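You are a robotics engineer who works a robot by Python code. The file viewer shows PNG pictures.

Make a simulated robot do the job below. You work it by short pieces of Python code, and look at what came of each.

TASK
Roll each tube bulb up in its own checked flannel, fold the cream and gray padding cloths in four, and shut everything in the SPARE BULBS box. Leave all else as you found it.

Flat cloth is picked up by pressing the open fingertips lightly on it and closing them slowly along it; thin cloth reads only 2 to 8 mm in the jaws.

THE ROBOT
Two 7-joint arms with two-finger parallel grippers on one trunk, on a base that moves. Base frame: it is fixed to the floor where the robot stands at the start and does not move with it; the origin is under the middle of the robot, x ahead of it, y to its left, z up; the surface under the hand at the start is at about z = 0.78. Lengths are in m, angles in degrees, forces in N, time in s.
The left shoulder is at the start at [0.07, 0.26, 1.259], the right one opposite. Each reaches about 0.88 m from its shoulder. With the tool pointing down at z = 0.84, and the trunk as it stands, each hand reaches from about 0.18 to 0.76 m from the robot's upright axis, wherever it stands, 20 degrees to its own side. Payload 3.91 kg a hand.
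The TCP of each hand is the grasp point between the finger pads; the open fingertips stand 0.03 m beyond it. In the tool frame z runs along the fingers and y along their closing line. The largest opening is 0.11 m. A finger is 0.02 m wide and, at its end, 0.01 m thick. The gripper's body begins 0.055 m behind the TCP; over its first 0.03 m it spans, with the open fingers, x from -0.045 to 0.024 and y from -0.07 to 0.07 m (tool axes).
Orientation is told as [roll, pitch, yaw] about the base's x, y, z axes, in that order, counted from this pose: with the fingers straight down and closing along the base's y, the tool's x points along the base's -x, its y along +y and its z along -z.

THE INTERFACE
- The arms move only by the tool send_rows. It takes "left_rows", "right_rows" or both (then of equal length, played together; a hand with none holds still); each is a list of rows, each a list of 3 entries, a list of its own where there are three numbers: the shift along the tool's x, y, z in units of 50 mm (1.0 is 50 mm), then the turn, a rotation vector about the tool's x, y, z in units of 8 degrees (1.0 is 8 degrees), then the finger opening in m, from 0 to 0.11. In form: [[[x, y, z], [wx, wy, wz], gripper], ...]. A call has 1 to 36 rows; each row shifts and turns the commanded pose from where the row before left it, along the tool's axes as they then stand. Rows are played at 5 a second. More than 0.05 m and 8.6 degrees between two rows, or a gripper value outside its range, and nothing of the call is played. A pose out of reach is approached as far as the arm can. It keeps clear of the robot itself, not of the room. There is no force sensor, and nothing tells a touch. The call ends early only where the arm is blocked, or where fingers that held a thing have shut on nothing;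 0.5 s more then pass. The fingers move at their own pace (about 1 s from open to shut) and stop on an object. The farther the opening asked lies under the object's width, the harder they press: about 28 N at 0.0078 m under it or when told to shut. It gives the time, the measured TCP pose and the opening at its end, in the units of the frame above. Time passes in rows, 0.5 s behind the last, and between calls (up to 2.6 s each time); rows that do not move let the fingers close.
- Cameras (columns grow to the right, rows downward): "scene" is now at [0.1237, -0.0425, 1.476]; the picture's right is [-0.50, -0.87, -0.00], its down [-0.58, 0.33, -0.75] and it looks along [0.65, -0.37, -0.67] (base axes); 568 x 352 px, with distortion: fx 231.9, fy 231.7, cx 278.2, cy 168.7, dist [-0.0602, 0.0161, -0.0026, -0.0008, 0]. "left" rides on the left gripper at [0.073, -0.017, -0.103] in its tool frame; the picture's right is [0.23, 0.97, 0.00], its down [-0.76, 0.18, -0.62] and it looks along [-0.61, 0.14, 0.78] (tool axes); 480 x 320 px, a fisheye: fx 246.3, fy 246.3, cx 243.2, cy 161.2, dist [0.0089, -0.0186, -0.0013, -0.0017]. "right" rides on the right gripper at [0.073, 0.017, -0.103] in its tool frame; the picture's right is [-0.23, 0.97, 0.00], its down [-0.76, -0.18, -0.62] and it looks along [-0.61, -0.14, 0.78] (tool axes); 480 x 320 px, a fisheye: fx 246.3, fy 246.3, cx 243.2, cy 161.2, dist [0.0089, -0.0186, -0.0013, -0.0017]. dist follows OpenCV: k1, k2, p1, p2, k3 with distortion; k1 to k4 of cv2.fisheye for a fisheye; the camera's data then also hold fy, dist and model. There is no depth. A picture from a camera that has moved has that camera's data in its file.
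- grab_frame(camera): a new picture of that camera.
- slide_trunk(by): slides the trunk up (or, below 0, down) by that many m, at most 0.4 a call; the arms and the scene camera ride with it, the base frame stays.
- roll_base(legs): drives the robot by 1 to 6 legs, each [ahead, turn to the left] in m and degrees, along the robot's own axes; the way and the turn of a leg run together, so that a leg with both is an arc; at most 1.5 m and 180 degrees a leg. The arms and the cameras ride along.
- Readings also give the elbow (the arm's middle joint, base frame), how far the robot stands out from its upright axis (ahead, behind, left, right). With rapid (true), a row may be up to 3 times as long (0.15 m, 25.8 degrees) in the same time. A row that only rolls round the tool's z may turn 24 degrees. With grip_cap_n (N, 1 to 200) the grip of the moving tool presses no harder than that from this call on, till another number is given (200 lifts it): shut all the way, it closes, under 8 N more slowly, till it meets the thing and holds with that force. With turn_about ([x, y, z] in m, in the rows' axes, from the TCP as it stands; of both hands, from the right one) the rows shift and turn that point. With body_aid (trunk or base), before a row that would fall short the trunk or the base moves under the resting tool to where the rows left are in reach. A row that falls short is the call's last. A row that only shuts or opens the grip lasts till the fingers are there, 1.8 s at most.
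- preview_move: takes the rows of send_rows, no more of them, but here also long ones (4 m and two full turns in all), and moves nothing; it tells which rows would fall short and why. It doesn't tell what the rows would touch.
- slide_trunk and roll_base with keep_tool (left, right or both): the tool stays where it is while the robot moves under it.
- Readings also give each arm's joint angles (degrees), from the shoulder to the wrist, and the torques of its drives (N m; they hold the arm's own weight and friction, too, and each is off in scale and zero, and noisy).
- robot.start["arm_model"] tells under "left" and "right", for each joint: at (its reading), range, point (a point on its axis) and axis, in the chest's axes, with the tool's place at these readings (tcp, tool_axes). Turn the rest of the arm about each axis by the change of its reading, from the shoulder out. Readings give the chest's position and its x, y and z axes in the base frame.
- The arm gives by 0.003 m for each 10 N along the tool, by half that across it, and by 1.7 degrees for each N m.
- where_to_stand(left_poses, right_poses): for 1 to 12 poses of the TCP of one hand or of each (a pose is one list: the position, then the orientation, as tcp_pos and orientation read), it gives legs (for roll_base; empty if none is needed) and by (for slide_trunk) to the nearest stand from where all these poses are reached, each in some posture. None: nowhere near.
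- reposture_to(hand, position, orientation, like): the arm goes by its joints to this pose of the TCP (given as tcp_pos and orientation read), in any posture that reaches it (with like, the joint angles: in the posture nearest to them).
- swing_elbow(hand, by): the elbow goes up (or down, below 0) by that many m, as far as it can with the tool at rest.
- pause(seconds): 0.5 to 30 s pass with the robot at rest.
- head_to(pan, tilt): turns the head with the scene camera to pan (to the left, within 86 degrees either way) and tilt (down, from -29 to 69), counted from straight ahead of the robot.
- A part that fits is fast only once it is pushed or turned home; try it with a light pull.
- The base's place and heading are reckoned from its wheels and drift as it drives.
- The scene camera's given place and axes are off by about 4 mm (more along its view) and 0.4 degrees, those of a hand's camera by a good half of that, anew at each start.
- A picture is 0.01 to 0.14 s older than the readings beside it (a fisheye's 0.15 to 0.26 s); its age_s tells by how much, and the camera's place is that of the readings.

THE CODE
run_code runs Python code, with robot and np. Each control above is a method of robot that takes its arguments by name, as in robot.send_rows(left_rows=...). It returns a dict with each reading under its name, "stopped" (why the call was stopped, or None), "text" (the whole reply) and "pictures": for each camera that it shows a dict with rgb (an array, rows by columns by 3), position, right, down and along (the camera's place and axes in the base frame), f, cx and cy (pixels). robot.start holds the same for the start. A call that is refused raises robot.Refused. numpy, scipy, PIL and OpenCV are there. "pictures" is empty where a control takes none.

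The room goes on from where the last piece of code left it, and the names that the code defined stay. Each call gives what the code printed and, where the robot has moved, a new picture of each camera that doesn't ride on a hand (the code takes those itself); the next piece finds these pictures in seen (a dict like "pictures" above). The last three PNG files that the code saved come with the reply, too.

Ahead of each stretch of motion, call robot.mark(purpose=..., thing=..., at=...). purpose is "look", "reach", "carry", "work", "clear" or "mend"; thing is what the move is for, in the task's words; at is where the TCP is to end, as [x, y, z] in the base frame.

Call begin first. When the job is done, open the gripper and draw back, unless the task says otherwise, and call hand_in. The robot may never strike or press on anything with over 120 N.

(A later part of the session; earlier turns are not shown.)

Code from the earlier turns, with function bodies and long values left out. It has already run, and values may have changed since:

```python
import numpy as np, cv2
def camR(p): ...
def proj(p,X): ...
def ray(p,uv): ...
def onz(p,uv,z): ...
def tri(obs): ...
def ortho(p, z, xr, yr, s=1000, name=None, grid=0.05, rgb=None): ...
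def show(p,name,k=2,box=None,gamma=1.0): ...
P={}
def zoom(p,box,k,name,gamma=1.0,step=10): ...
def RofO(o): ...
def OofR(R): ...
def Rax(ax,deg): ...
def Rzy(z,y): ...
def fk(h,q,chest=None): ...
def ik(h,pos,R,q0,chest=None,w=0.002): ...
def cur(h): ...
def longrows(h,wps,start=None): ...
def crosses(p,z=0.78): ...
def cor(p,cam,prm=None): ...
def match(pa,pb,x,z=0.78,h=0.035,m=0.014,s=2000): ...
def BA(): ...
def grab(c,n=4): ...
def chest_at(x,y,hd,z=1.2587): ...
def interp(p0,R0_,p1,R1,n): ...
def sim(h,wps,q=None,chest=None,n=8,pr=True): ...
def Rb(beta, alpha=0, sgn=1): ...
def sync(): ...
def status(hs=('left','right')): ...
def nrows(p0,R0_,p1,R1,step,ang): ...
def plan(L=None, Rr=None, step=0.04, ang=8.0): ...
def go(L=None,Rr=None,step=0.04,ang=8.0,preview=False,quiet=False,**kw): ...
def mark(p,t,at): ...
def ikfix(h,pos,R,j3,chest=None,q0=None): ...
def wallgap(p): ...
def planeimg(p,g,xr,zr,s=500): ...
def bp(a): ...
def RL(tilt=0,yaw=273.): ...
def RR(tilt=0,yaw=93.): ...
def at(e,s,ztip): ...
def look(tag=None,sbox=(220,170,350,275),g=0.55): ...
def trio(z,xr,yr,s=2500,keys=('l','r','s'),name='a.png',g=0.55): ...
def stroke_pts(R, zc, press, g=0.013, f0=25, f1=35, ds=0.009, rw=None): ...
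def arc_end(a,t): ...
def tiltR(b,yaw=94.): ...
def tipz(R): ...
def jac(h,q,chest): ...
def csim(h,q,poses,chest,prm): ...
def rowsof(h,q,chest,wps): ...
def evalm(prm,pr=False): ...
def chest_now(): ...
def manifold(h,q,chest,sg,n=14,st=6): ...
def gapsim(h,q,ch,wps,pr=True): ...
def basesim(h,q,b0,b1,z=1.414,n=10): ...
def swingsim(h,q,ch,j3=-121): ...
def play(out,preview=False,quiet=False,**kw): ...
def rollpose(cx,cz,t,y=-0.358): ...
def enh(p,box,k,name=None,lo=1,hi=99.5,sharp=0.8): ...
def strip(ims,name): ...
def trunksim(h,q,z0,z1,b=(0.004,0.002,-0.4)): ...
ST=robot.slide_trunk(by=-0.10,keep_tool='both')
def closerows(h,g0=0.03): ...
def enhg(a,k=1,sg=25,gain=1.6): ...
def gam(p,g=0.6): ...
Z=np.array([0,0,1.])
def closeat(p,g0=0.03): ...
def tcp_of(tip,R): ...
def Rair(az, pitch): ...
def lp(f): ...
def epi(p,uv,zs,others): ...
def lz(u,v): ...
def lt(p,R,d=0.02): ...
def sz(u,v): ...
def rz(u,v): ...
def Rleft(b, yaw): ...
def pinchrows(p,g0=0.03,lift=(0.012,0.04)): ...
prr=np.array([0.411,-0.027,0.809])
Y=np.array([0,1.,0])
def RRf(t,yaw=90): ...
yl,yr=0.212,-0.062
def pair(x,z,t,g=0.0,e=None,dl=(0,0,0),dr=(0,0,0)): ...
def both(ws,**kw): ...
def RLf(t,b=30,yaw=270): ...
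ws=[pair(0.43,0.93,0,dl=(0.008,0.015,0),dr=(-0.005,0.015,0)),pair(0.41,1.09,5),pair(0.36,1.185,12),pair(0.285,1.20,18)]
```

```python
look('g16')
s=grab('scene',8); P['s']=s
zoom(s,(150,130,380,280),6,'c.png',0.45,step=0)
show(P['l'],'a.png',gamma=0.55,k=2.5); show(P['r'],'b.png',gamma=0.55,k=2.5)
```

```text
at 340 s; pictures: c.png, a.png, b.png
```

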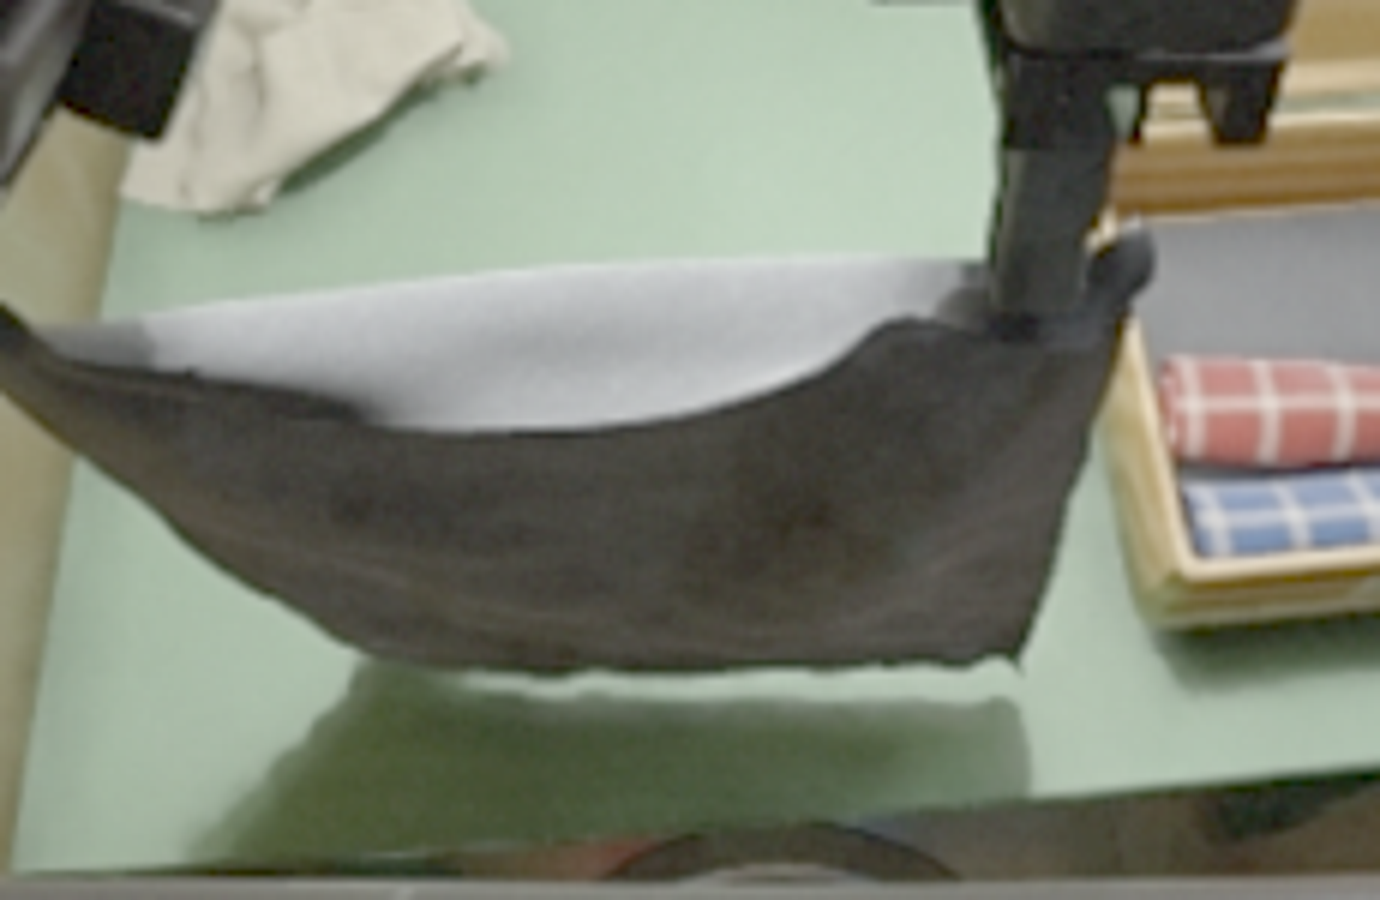

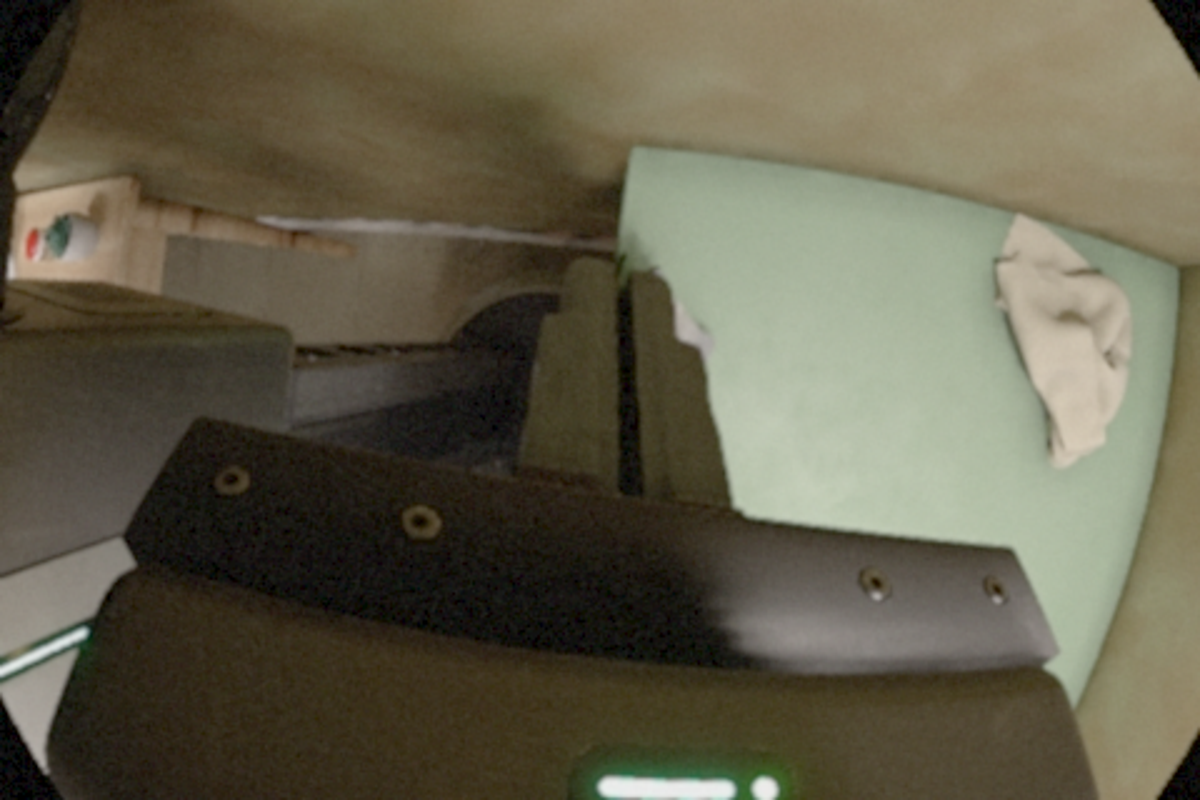

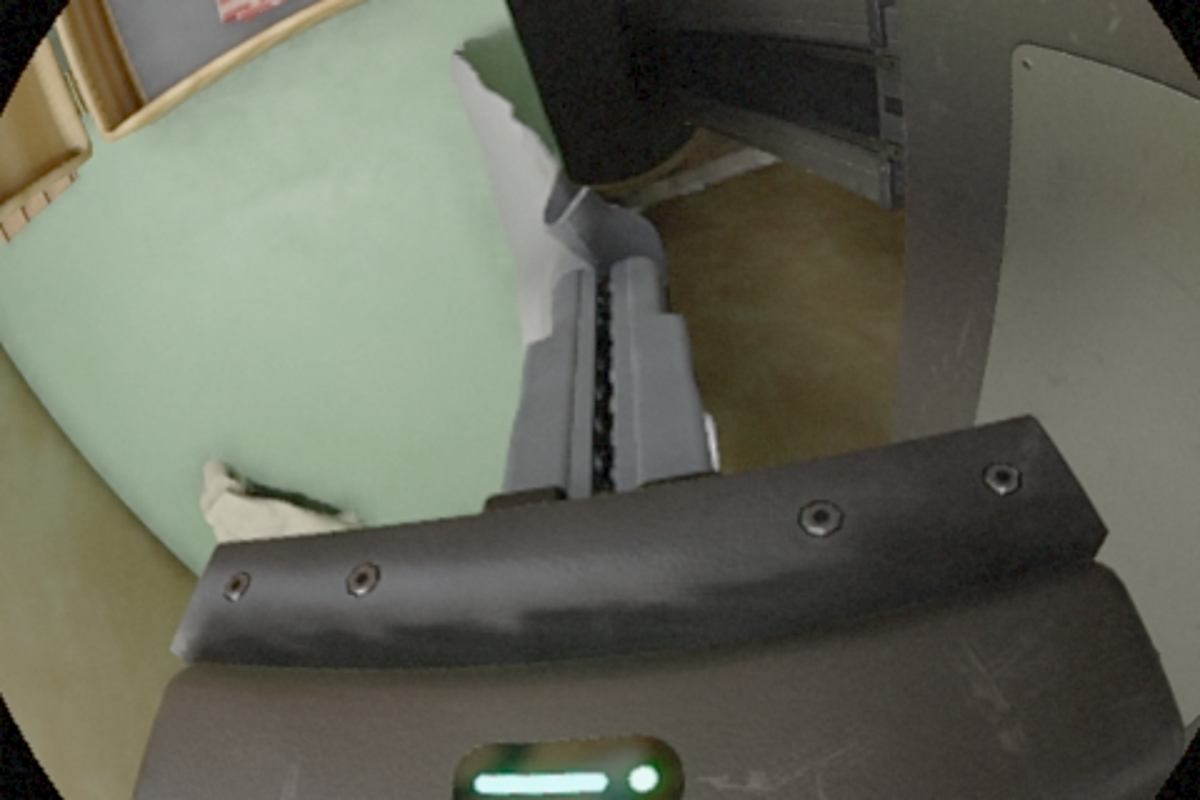

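```python
yl,yr=0.214,-0.063
ws=[pair(0.335,1.17,14,dl=(0,0,0.004)),pair(0.44,1.105,6,dl=(0,0,0.004)),pair(0.545,1.04,0,dl=(0,0,0.002))]
gapsim('left',ST['left_joint angles'],chest_now(),[(w[0][0],w[0][1],0.03) for w in ws])
both(ws,step=0.035,preview=True)
both(ws,step=0.03)
look('g17',sbox=(180,110,350,255))
s=grab('scene',8); P['s']=s
ortho(s,0.783,(0.26,0.58),(-0.14,0.30),s=2800,name='c.png',grid=0.02,rgb=gam(s))
```

```text
-> [ 114.   -3. -140.   91.  -71.   23.   81.] elbow [0.425 0.216 1.449] gap min 0.108 end 0.171
10 rows: every row is in reach
left pos [0.5432, 0.1991, 1.0703] ori [0.1, 30.0, -89.9] w 0.0022 dev(mm) [-1.8  0.1 -0.7] elbow [0.425, 0.215, 1.452] 
   q [115.0, -3.5, -140.7, 91.9, -69.9, 22.9, 82.6] tq [22.79, 1.23, 3.15, -3.07, -1.17, -0.13, 0.07]
right pos [0.5442, -0.0631, 1.0699] ori [-0.1, -0.1, 90.0] w 0.0019 dev(mm) [-0.8 -0.1 -0.1] elbow [0.435, -0.262, 1.419] 
   q [108.0, 4.1, -117.4, 88.4, -64.3, 18.6, 83.8] tq [31.66, 2.06, 5.01, -2.2, -0.3, 0.05, 0.01]
t 343.7 stopped None base [0.0043, 0.0021, -0.4] chest z 1.3145
gap now 0.172 (predicted end 0.171, min 0.108)
at 344 s; pictures: scene, a.png, b.png, c.png
```

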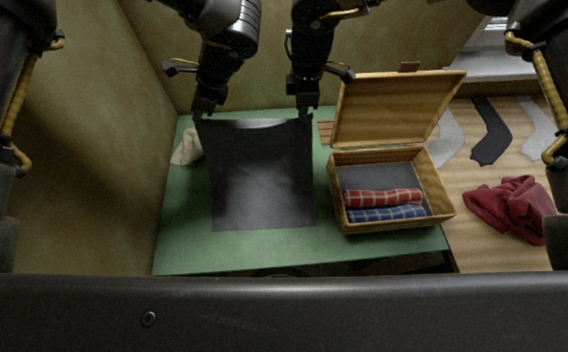

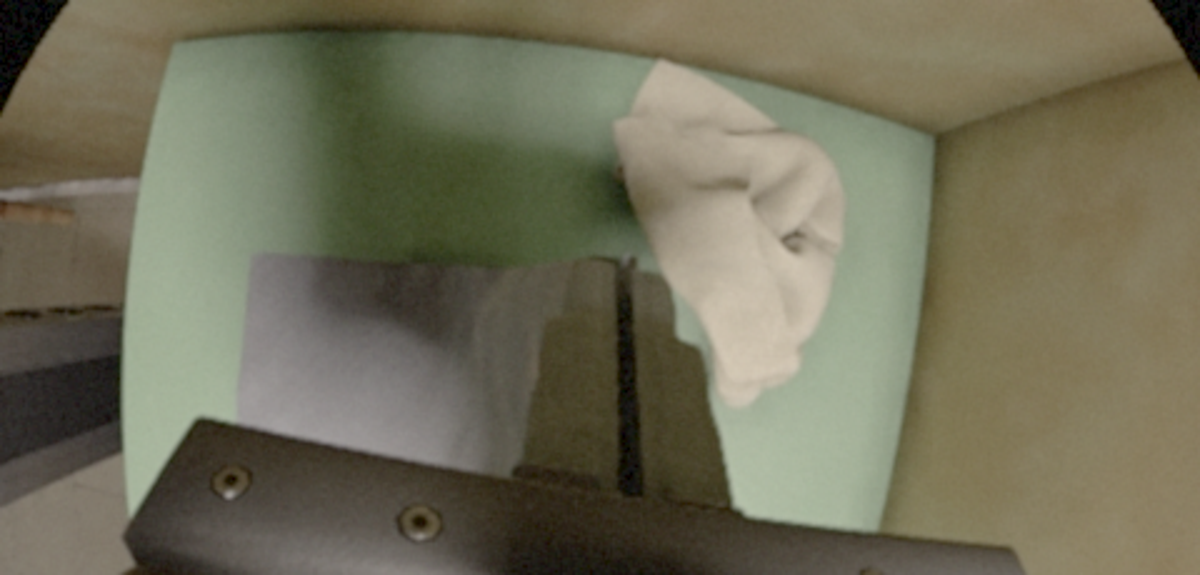

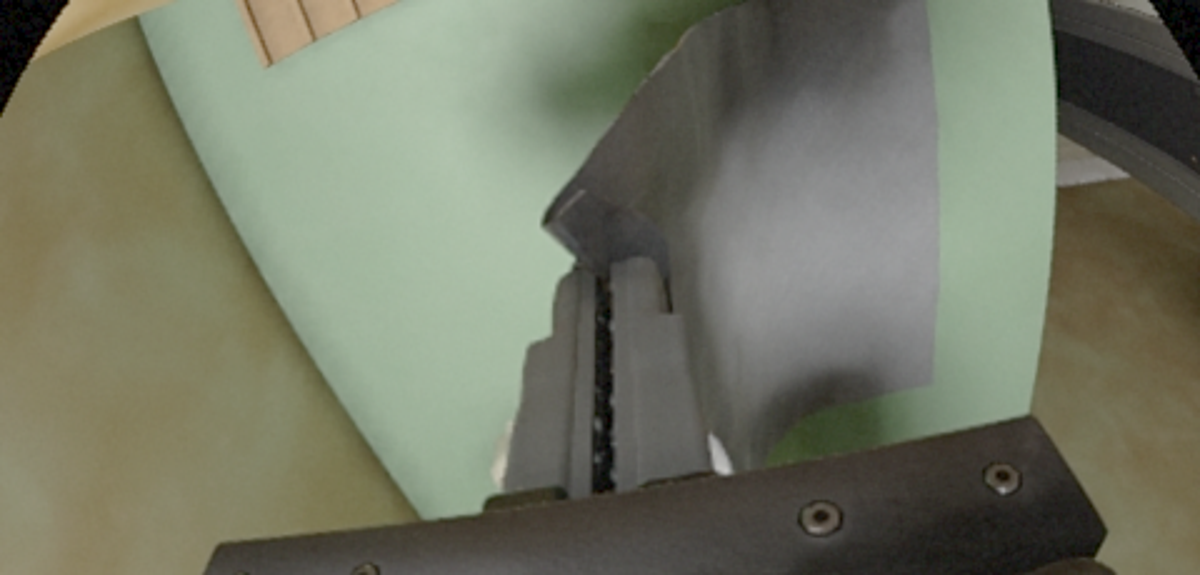

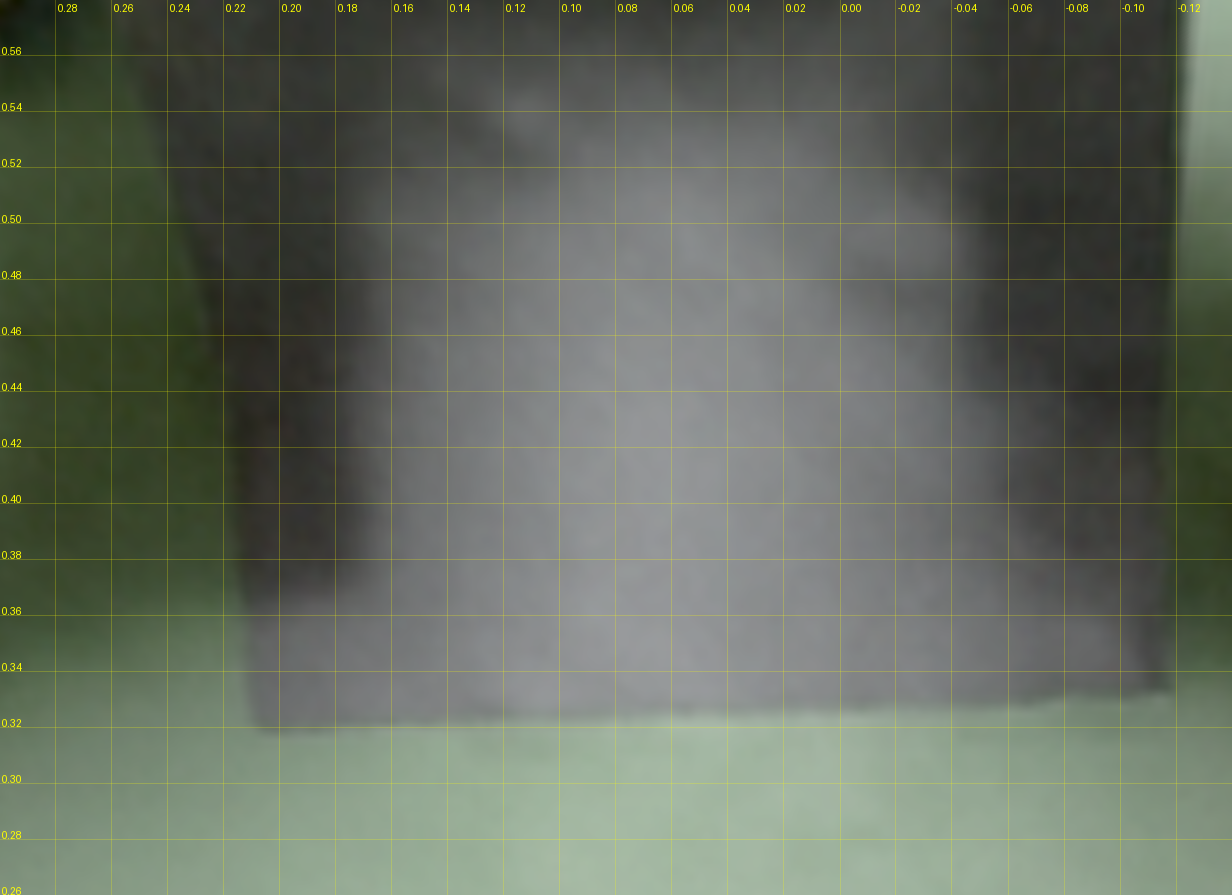

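```python
def pair2(x,h,f,t=0,g=0.0,e=None,b=26):
    # f: 0..1 toward the final sideways places
    Rl_=RLf(t,30+(b-30)*f,270+2*f); Rr_=RRf(t,90+2*f)
    a=(tcp_of((x-0.0065*min(1,2*f),0.214-0.019*f,0.782+h+0.003),Rl_),Rl_,g); c=(tcp_of((x+0.0065*min(1,2*f),-0.063-0.016*f,0.782+h),Rr_),Rr_,g)
    return (a+(e,),c+(e,)) if e else (a,c)
ws=[pair2(0.548,0.205,0.1),pair2(0.50,0.168,0.4),pair2(0.43,0.115,0.7),pair2(0.378,0.062,0.9),pair2(0.352,0.028,1.0)]
gapsim('left',ST['left_joint angles'],chest_now(),[(w[0][0],w[0][1],0.03) for w in ws])
both(ws,step=0.03,preview=True)
both(ws,step=0.025)
look('g18',sbox=(180,130,350,275))
```

```text
-> [  81.   -4. -137.  108.  -72.  -11.  117.] elbow [0.442 0.213 1.234] gap min 0.161 end 0.175
13 rows: every row is in reach
left pos [0.3447, 0.1808, 0.8384] ori [0.5, 25.9, -87.7] w 0.0022 dev(mm) [-1.3 -1.1 -1.6] elbow [0.442, 0.206, 1.238] 
   q [81.9, -4.8, -138.8, 108.5, -70.0, -11.2, 117.9] tq [19.12, -0.85, 4.54, 1.87, -0.81, 0.2, 0.04]
right pos [0.3575, -0.0792, 0.8398] ori [0.1, -0.1, 91.9] w 0.0019 dev(mm) [-1.  -0.2 -0.2] elbow [0.44, -0.264, 1.228] 
   q [79.7, 3.9, -125.8, 108.9, -57.8, -21.0, 99.7] tq [25.37, 0.55, 5.24, 1.83, -0.18, 0.13, -0.07]
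t 347.5 stopped None base [0.0043, 0.0021, -0.4] chest z 1.3141
gap now 0.183 (predicted end 0.175, min 0.160)
at 348 s; pictures: scene, a.png, b.png, c.png
```

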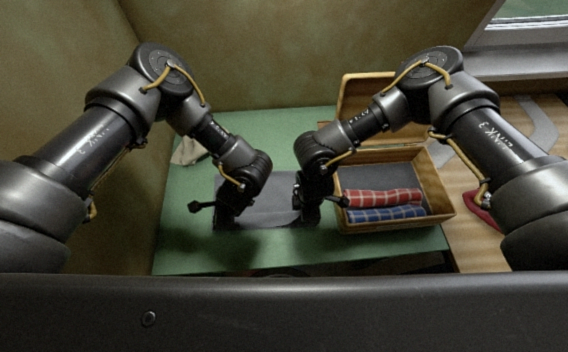

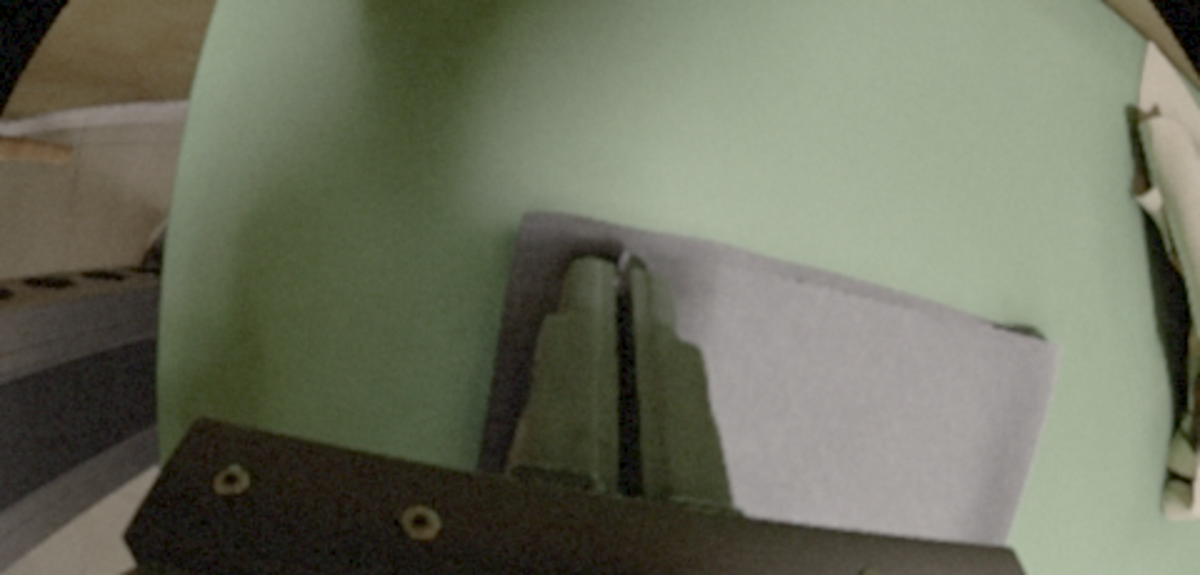

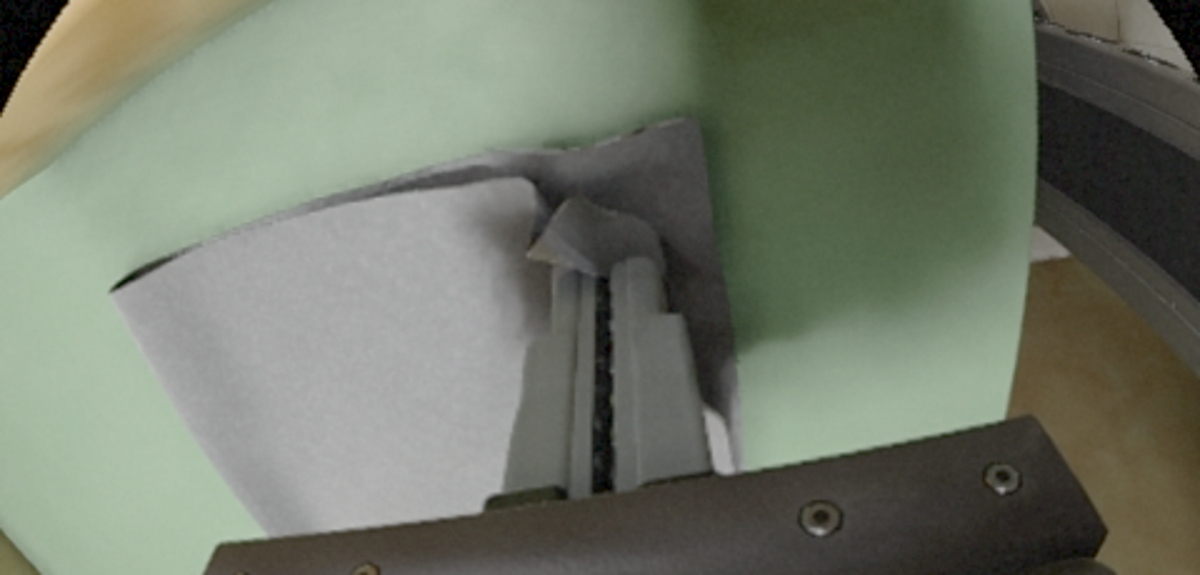

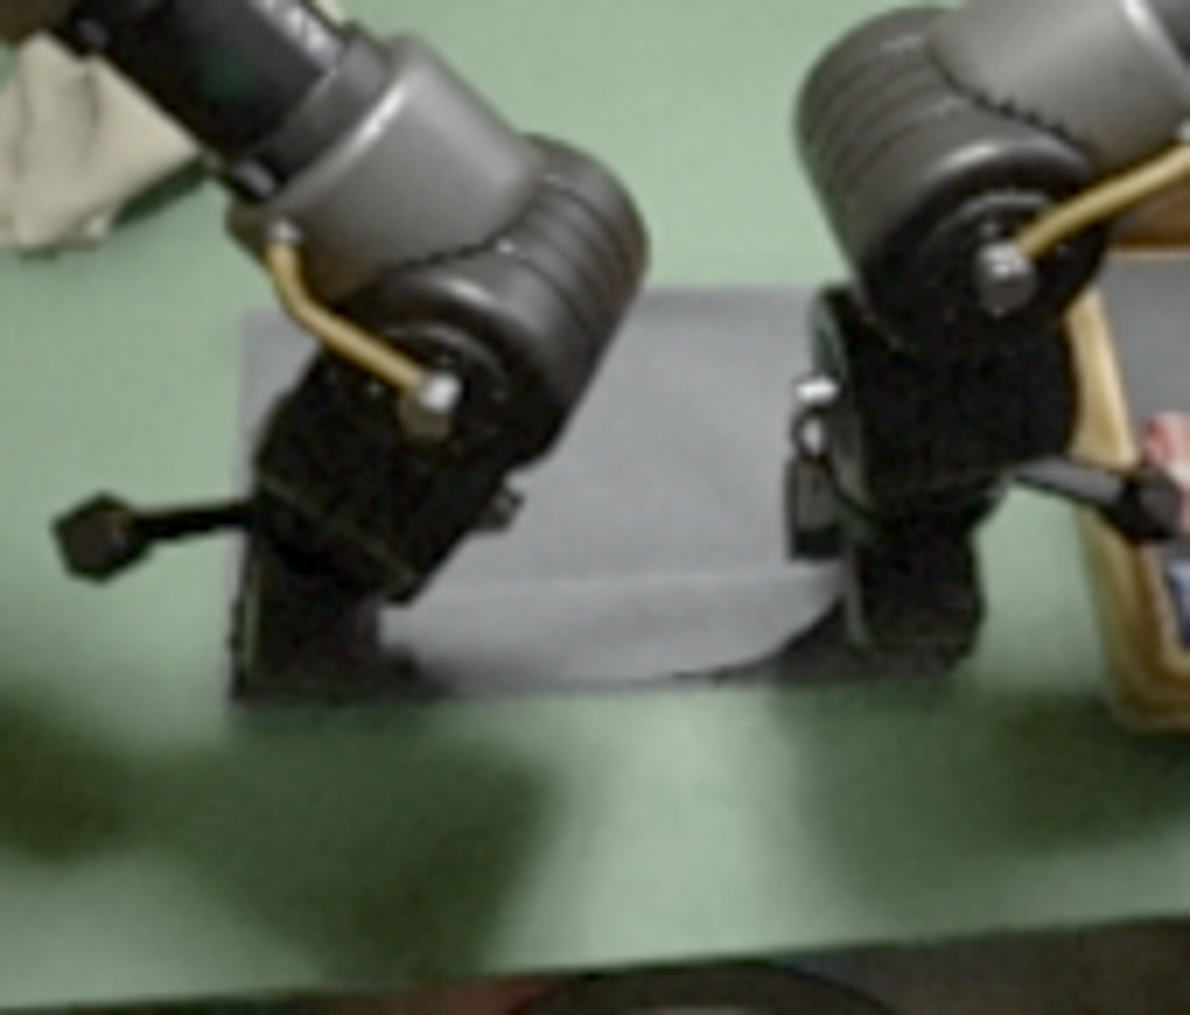

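```python
ortho(P['l'],0.784,(0.29,0.57),(0.12,0.26),s=4000,name='a.png',grid=0.02,rgb=gam(P['l']))
ortho(P['r'],0.784,(0.29,0.57),(-0.15,-0.01),s=4000,name='b.png',grid=0.02,rgb=gam(P['r']))
```

```text
at 348 s; pictures: a.png, b.png
```

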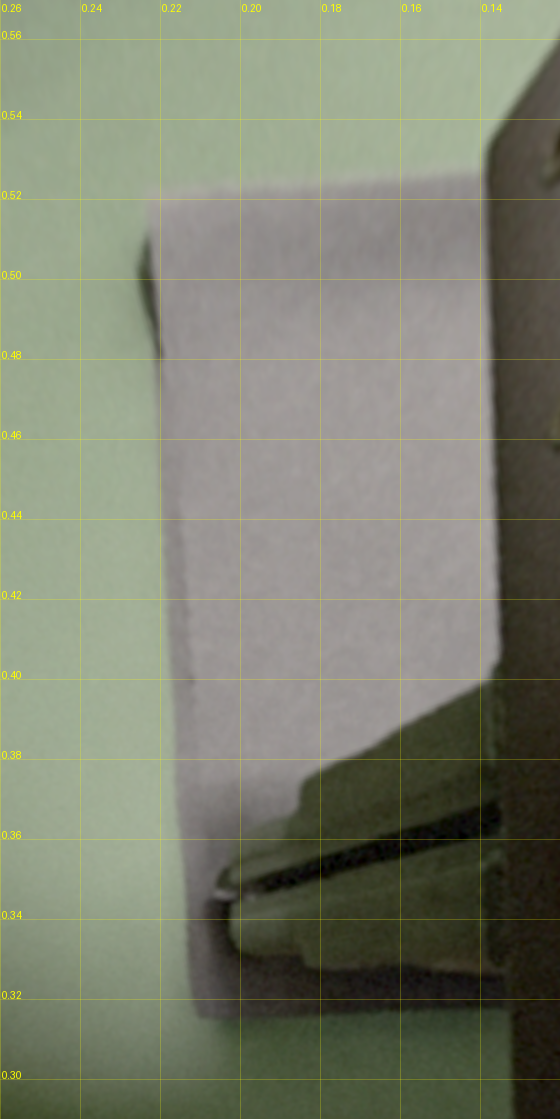

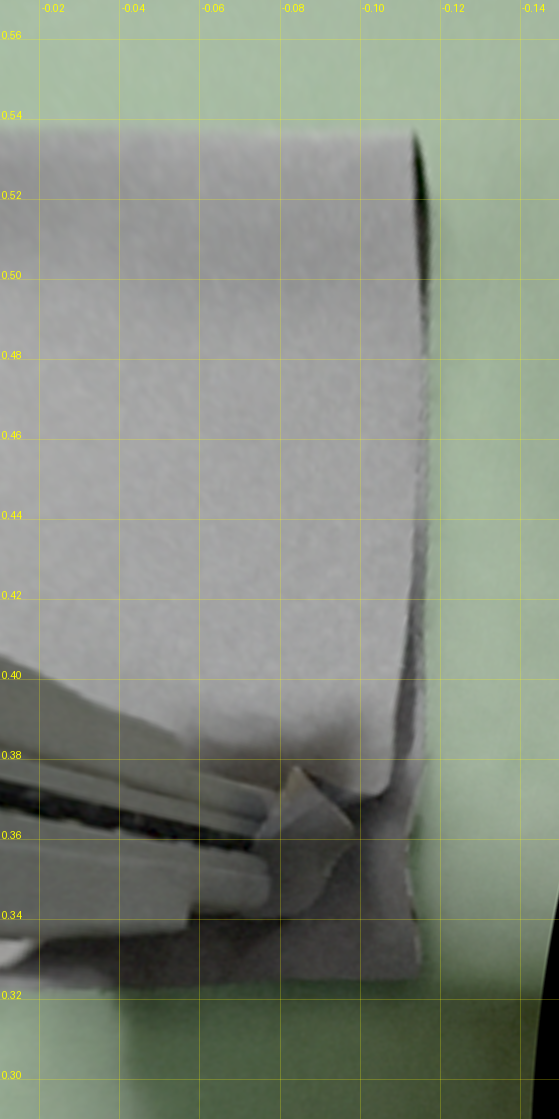

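```python
rel=[pair2(0.343,0.014,1.0,e=1),pair2(0.340,0.012,1.0,g=0.012,e=1),pair2(0.336,0.013,1.0,g=0.022,e=1),pair2(0.332,0.017,1.0,g=0.024,e=1),pair2(0.329,0.026,1.0,g=0.026,e=1),pair2(0.329,0.06,1.0,g=0.03,e=1)]
Rm=RR(0,182)
WL=[((0.325,0.13,0.89),Rleft(12,235),0.035),((0.335,0.0485,0.865),Rm,0.035)]
WR=[((0.45,-0.045,0.89),RR(0,130),0.035),((0.505,0.054,0.865),Rm,0.035)]
gapsim('left',ST['left_joint angles'],chest_now(),[(w[0][0],w[0][1],0.03) for w in rel]+[(w[0],w[1],0.03) for w in WL])
gapsim('right',ST['right_joint angles'],chest_now(),[(w[1][0],w[1][1],0.03) for w in rel]+[(w[0],w[1],0.03) for w in WR])
go([w[0] for w in rel]+WL+[((0.335,0.0485,0.8095),Rm,0.035)],[w[1] for w in rel]+WR+[((0.505,0.054,0.8095),Rm,0.035)],preview=True,ang=8.4)
```

```text
-> [  82.   -2. -125.  113.  -60.  -20.   24.] elbow [0.446 0.22  1.247] gap min 0.168 end 0.168
  -> [  83.  -17. -126.   63.  -56.    9.   -8.] elbow [ 0.422 -0.131  1.254] gap min 0.515 end 0.518
20 rows: every row is in reach
at 348 s; pictures: scene
```

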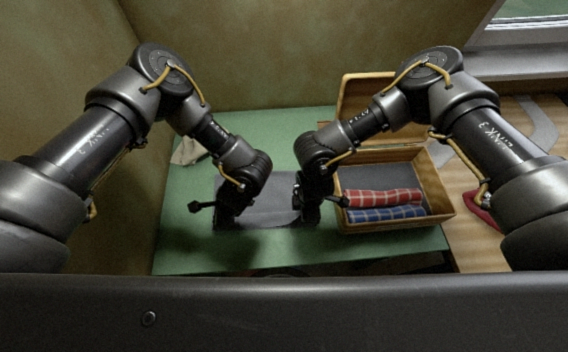

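```python
mark('clear','gray padding cloth, folded in half',rel[-1][0][0])
both(rel)
look('g19',sbox=(180,130,350,275))
```

```text
left pos [0.3212, 0.1805, 0.8703] ori [0.3, 25.9, -87.7] w 0.0302 dev(mm) [-1.8 -1.4 -1.7] elbow [0.445, 0.202, 1.255] 
   q [84.3, -5.2, -135.9, 117.2, -73.3, -10.6, 125.7] tq [17.54, -1.38, 4.59, 1.8, -0.87, 0.3, 0.13]
right pos [0.3349, -0.079, 0.8717] ori [-0.1, -0.1, 91.8] w 0.03 dev(mm) [-0.6  0.  -0.3] elbow [0.443, -0.259, 1.245] 
   q [82.1, 3.3, -123.5, 117.1, -62.3, -22.1, 108.3] tq [24.28, 0.12, 4.87, 2.53, -0.12, 0.06, -0.02]
t 350.0 stopped None base [0.0043, 0.0021, -0.4] chest z 1.314
gap now 0.187 (predicted end 0.180, min 0.178)
at 350 s; pictures: scene, a.png, b.png, c.png
```

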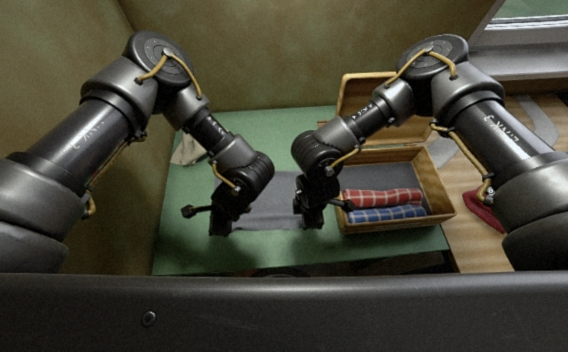

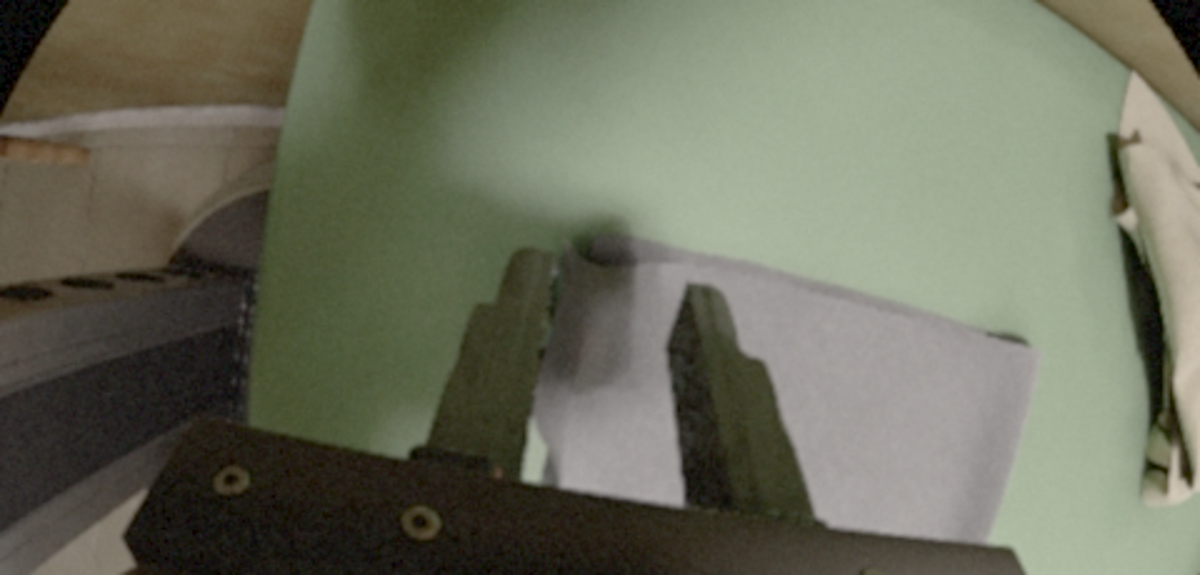

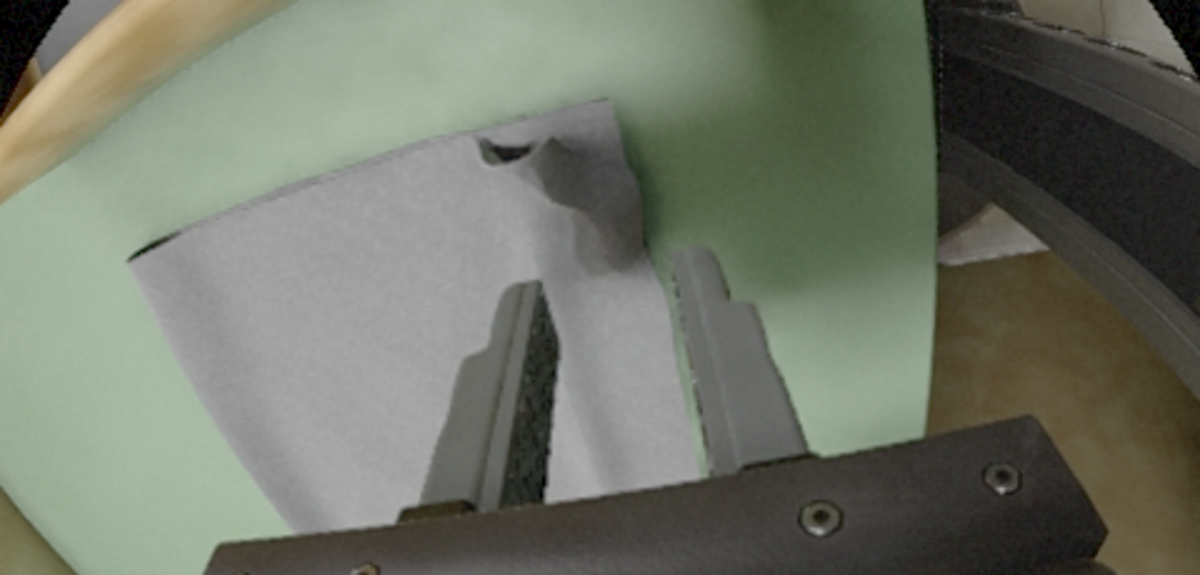

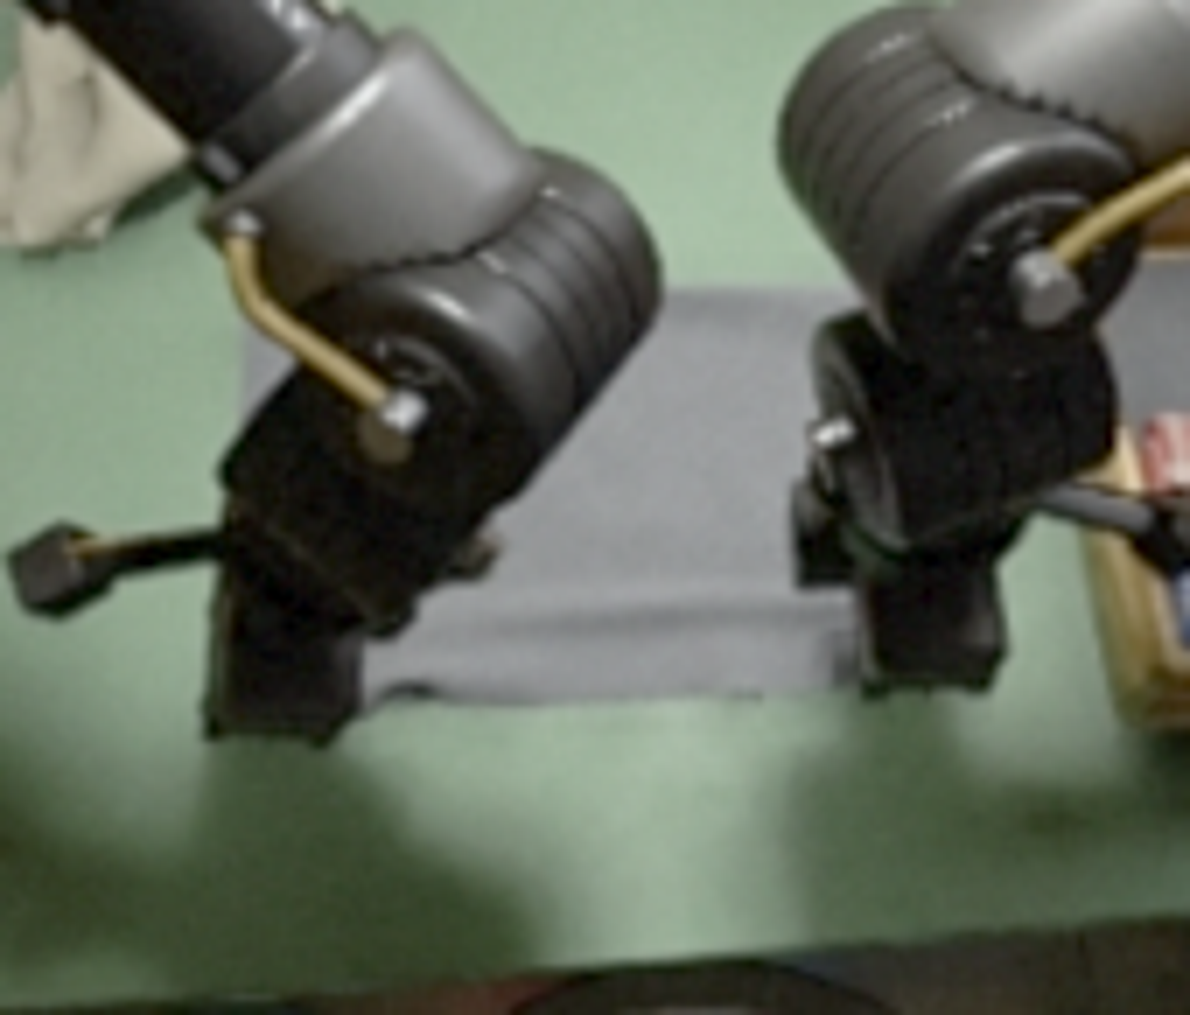

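```python
r_=grab('right',10); P['r']=r_
enh(r_,(175,30,285,120),11,'a.png',lo=0.5,hi=90)
ortho(r_,0.784,(0.29,0.42),(-0.14,-0.01),s=7000,name='b.png',grid=0.02,rgb=gam(r_))
ortho(P['l'],0.784,(0.29,0.42),(0.10,0.24),s=6000,name='c.png',grid=0.02,rgb=gam(P['l']))
```

```text
at 350 s; pictures: a.png, b.png, c.png
```

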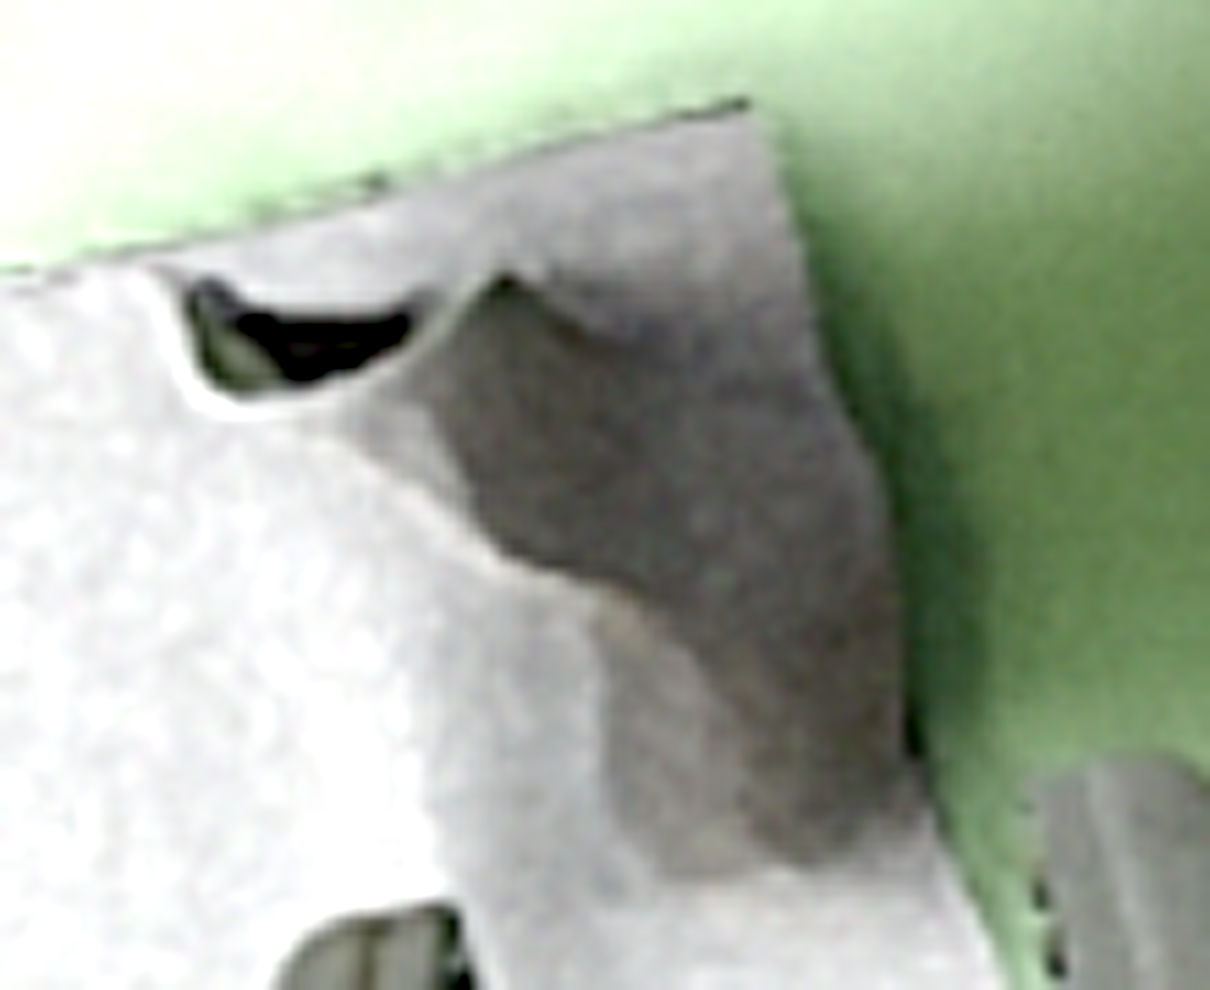

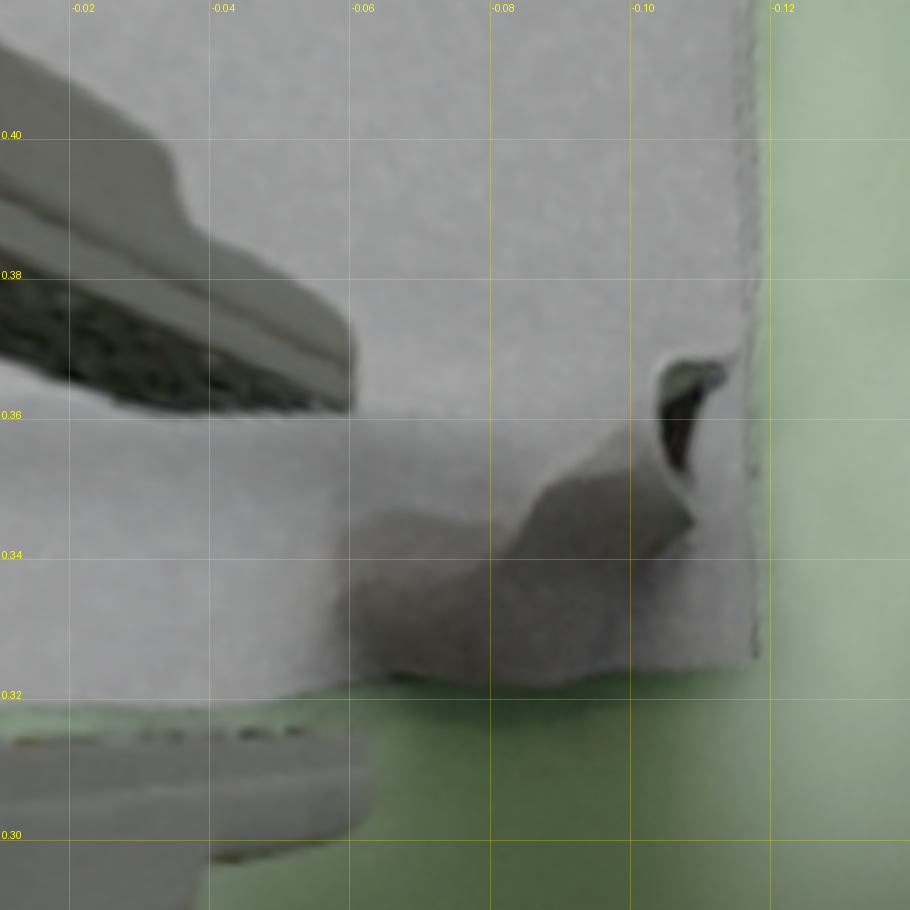

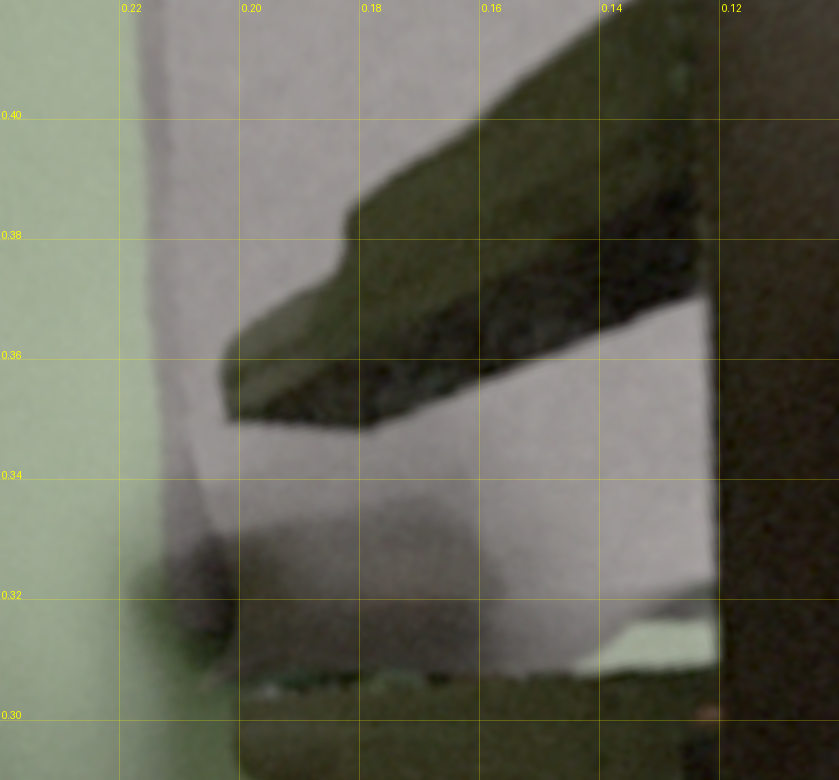

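```python
WL=[((0.322,0.12,0.875),Rleft(12,230),0.04),((0.338,0.0485,0.85),Rm,0.04)]
WR=[((0.45,-0.04,0.875),RR(0,135),0.04),((0.505,0.054,0.85),Rm,0.04)]
mark('reach','middle line of the half-folded gray padding cloth',(0.338,0.0485,0.81))
go(WL,WR,ang=8.4)
look('g20',sbox=(180,130,350,275))
```

```text
left pos [0.3371, 0.0483, 0.8484] ori [0.0, 0.0, -177.8] w 0.0413 dev(mm) [-0.9 -0.2 -1.6] elbow [0.444, 0.22, 1.235] 
   q [80.7, -1.9, -126.4, 110.5, -58.6, -20.8, 22.3] tq [18.17, -1.19, 6.5, 1.46, -0.08, -0.1, 0.07]
right pos [0.5041, 0.0539, 0.85] ori [0.0, 0.0, -178.1] w 0.041 dev(mm) [-0.9 -0.1  0. ] elbow [0.418, -0.131, 1.235] 
   q [79.9, -16.3, -123.8, 59.7, -58.3, 6.3, -11.6] tq [29.69, -0.09, 4.5, -0.55, -0.1, 0.11, 0.03]
t 353.6 stopped None base [0.0043, 0.0021, -0.4] chest z 1.3142
gap now 0.169 (predicted end 0.166, min 0.166)
at 354 s; pictures: scene, a.png, b.png, c.png
```

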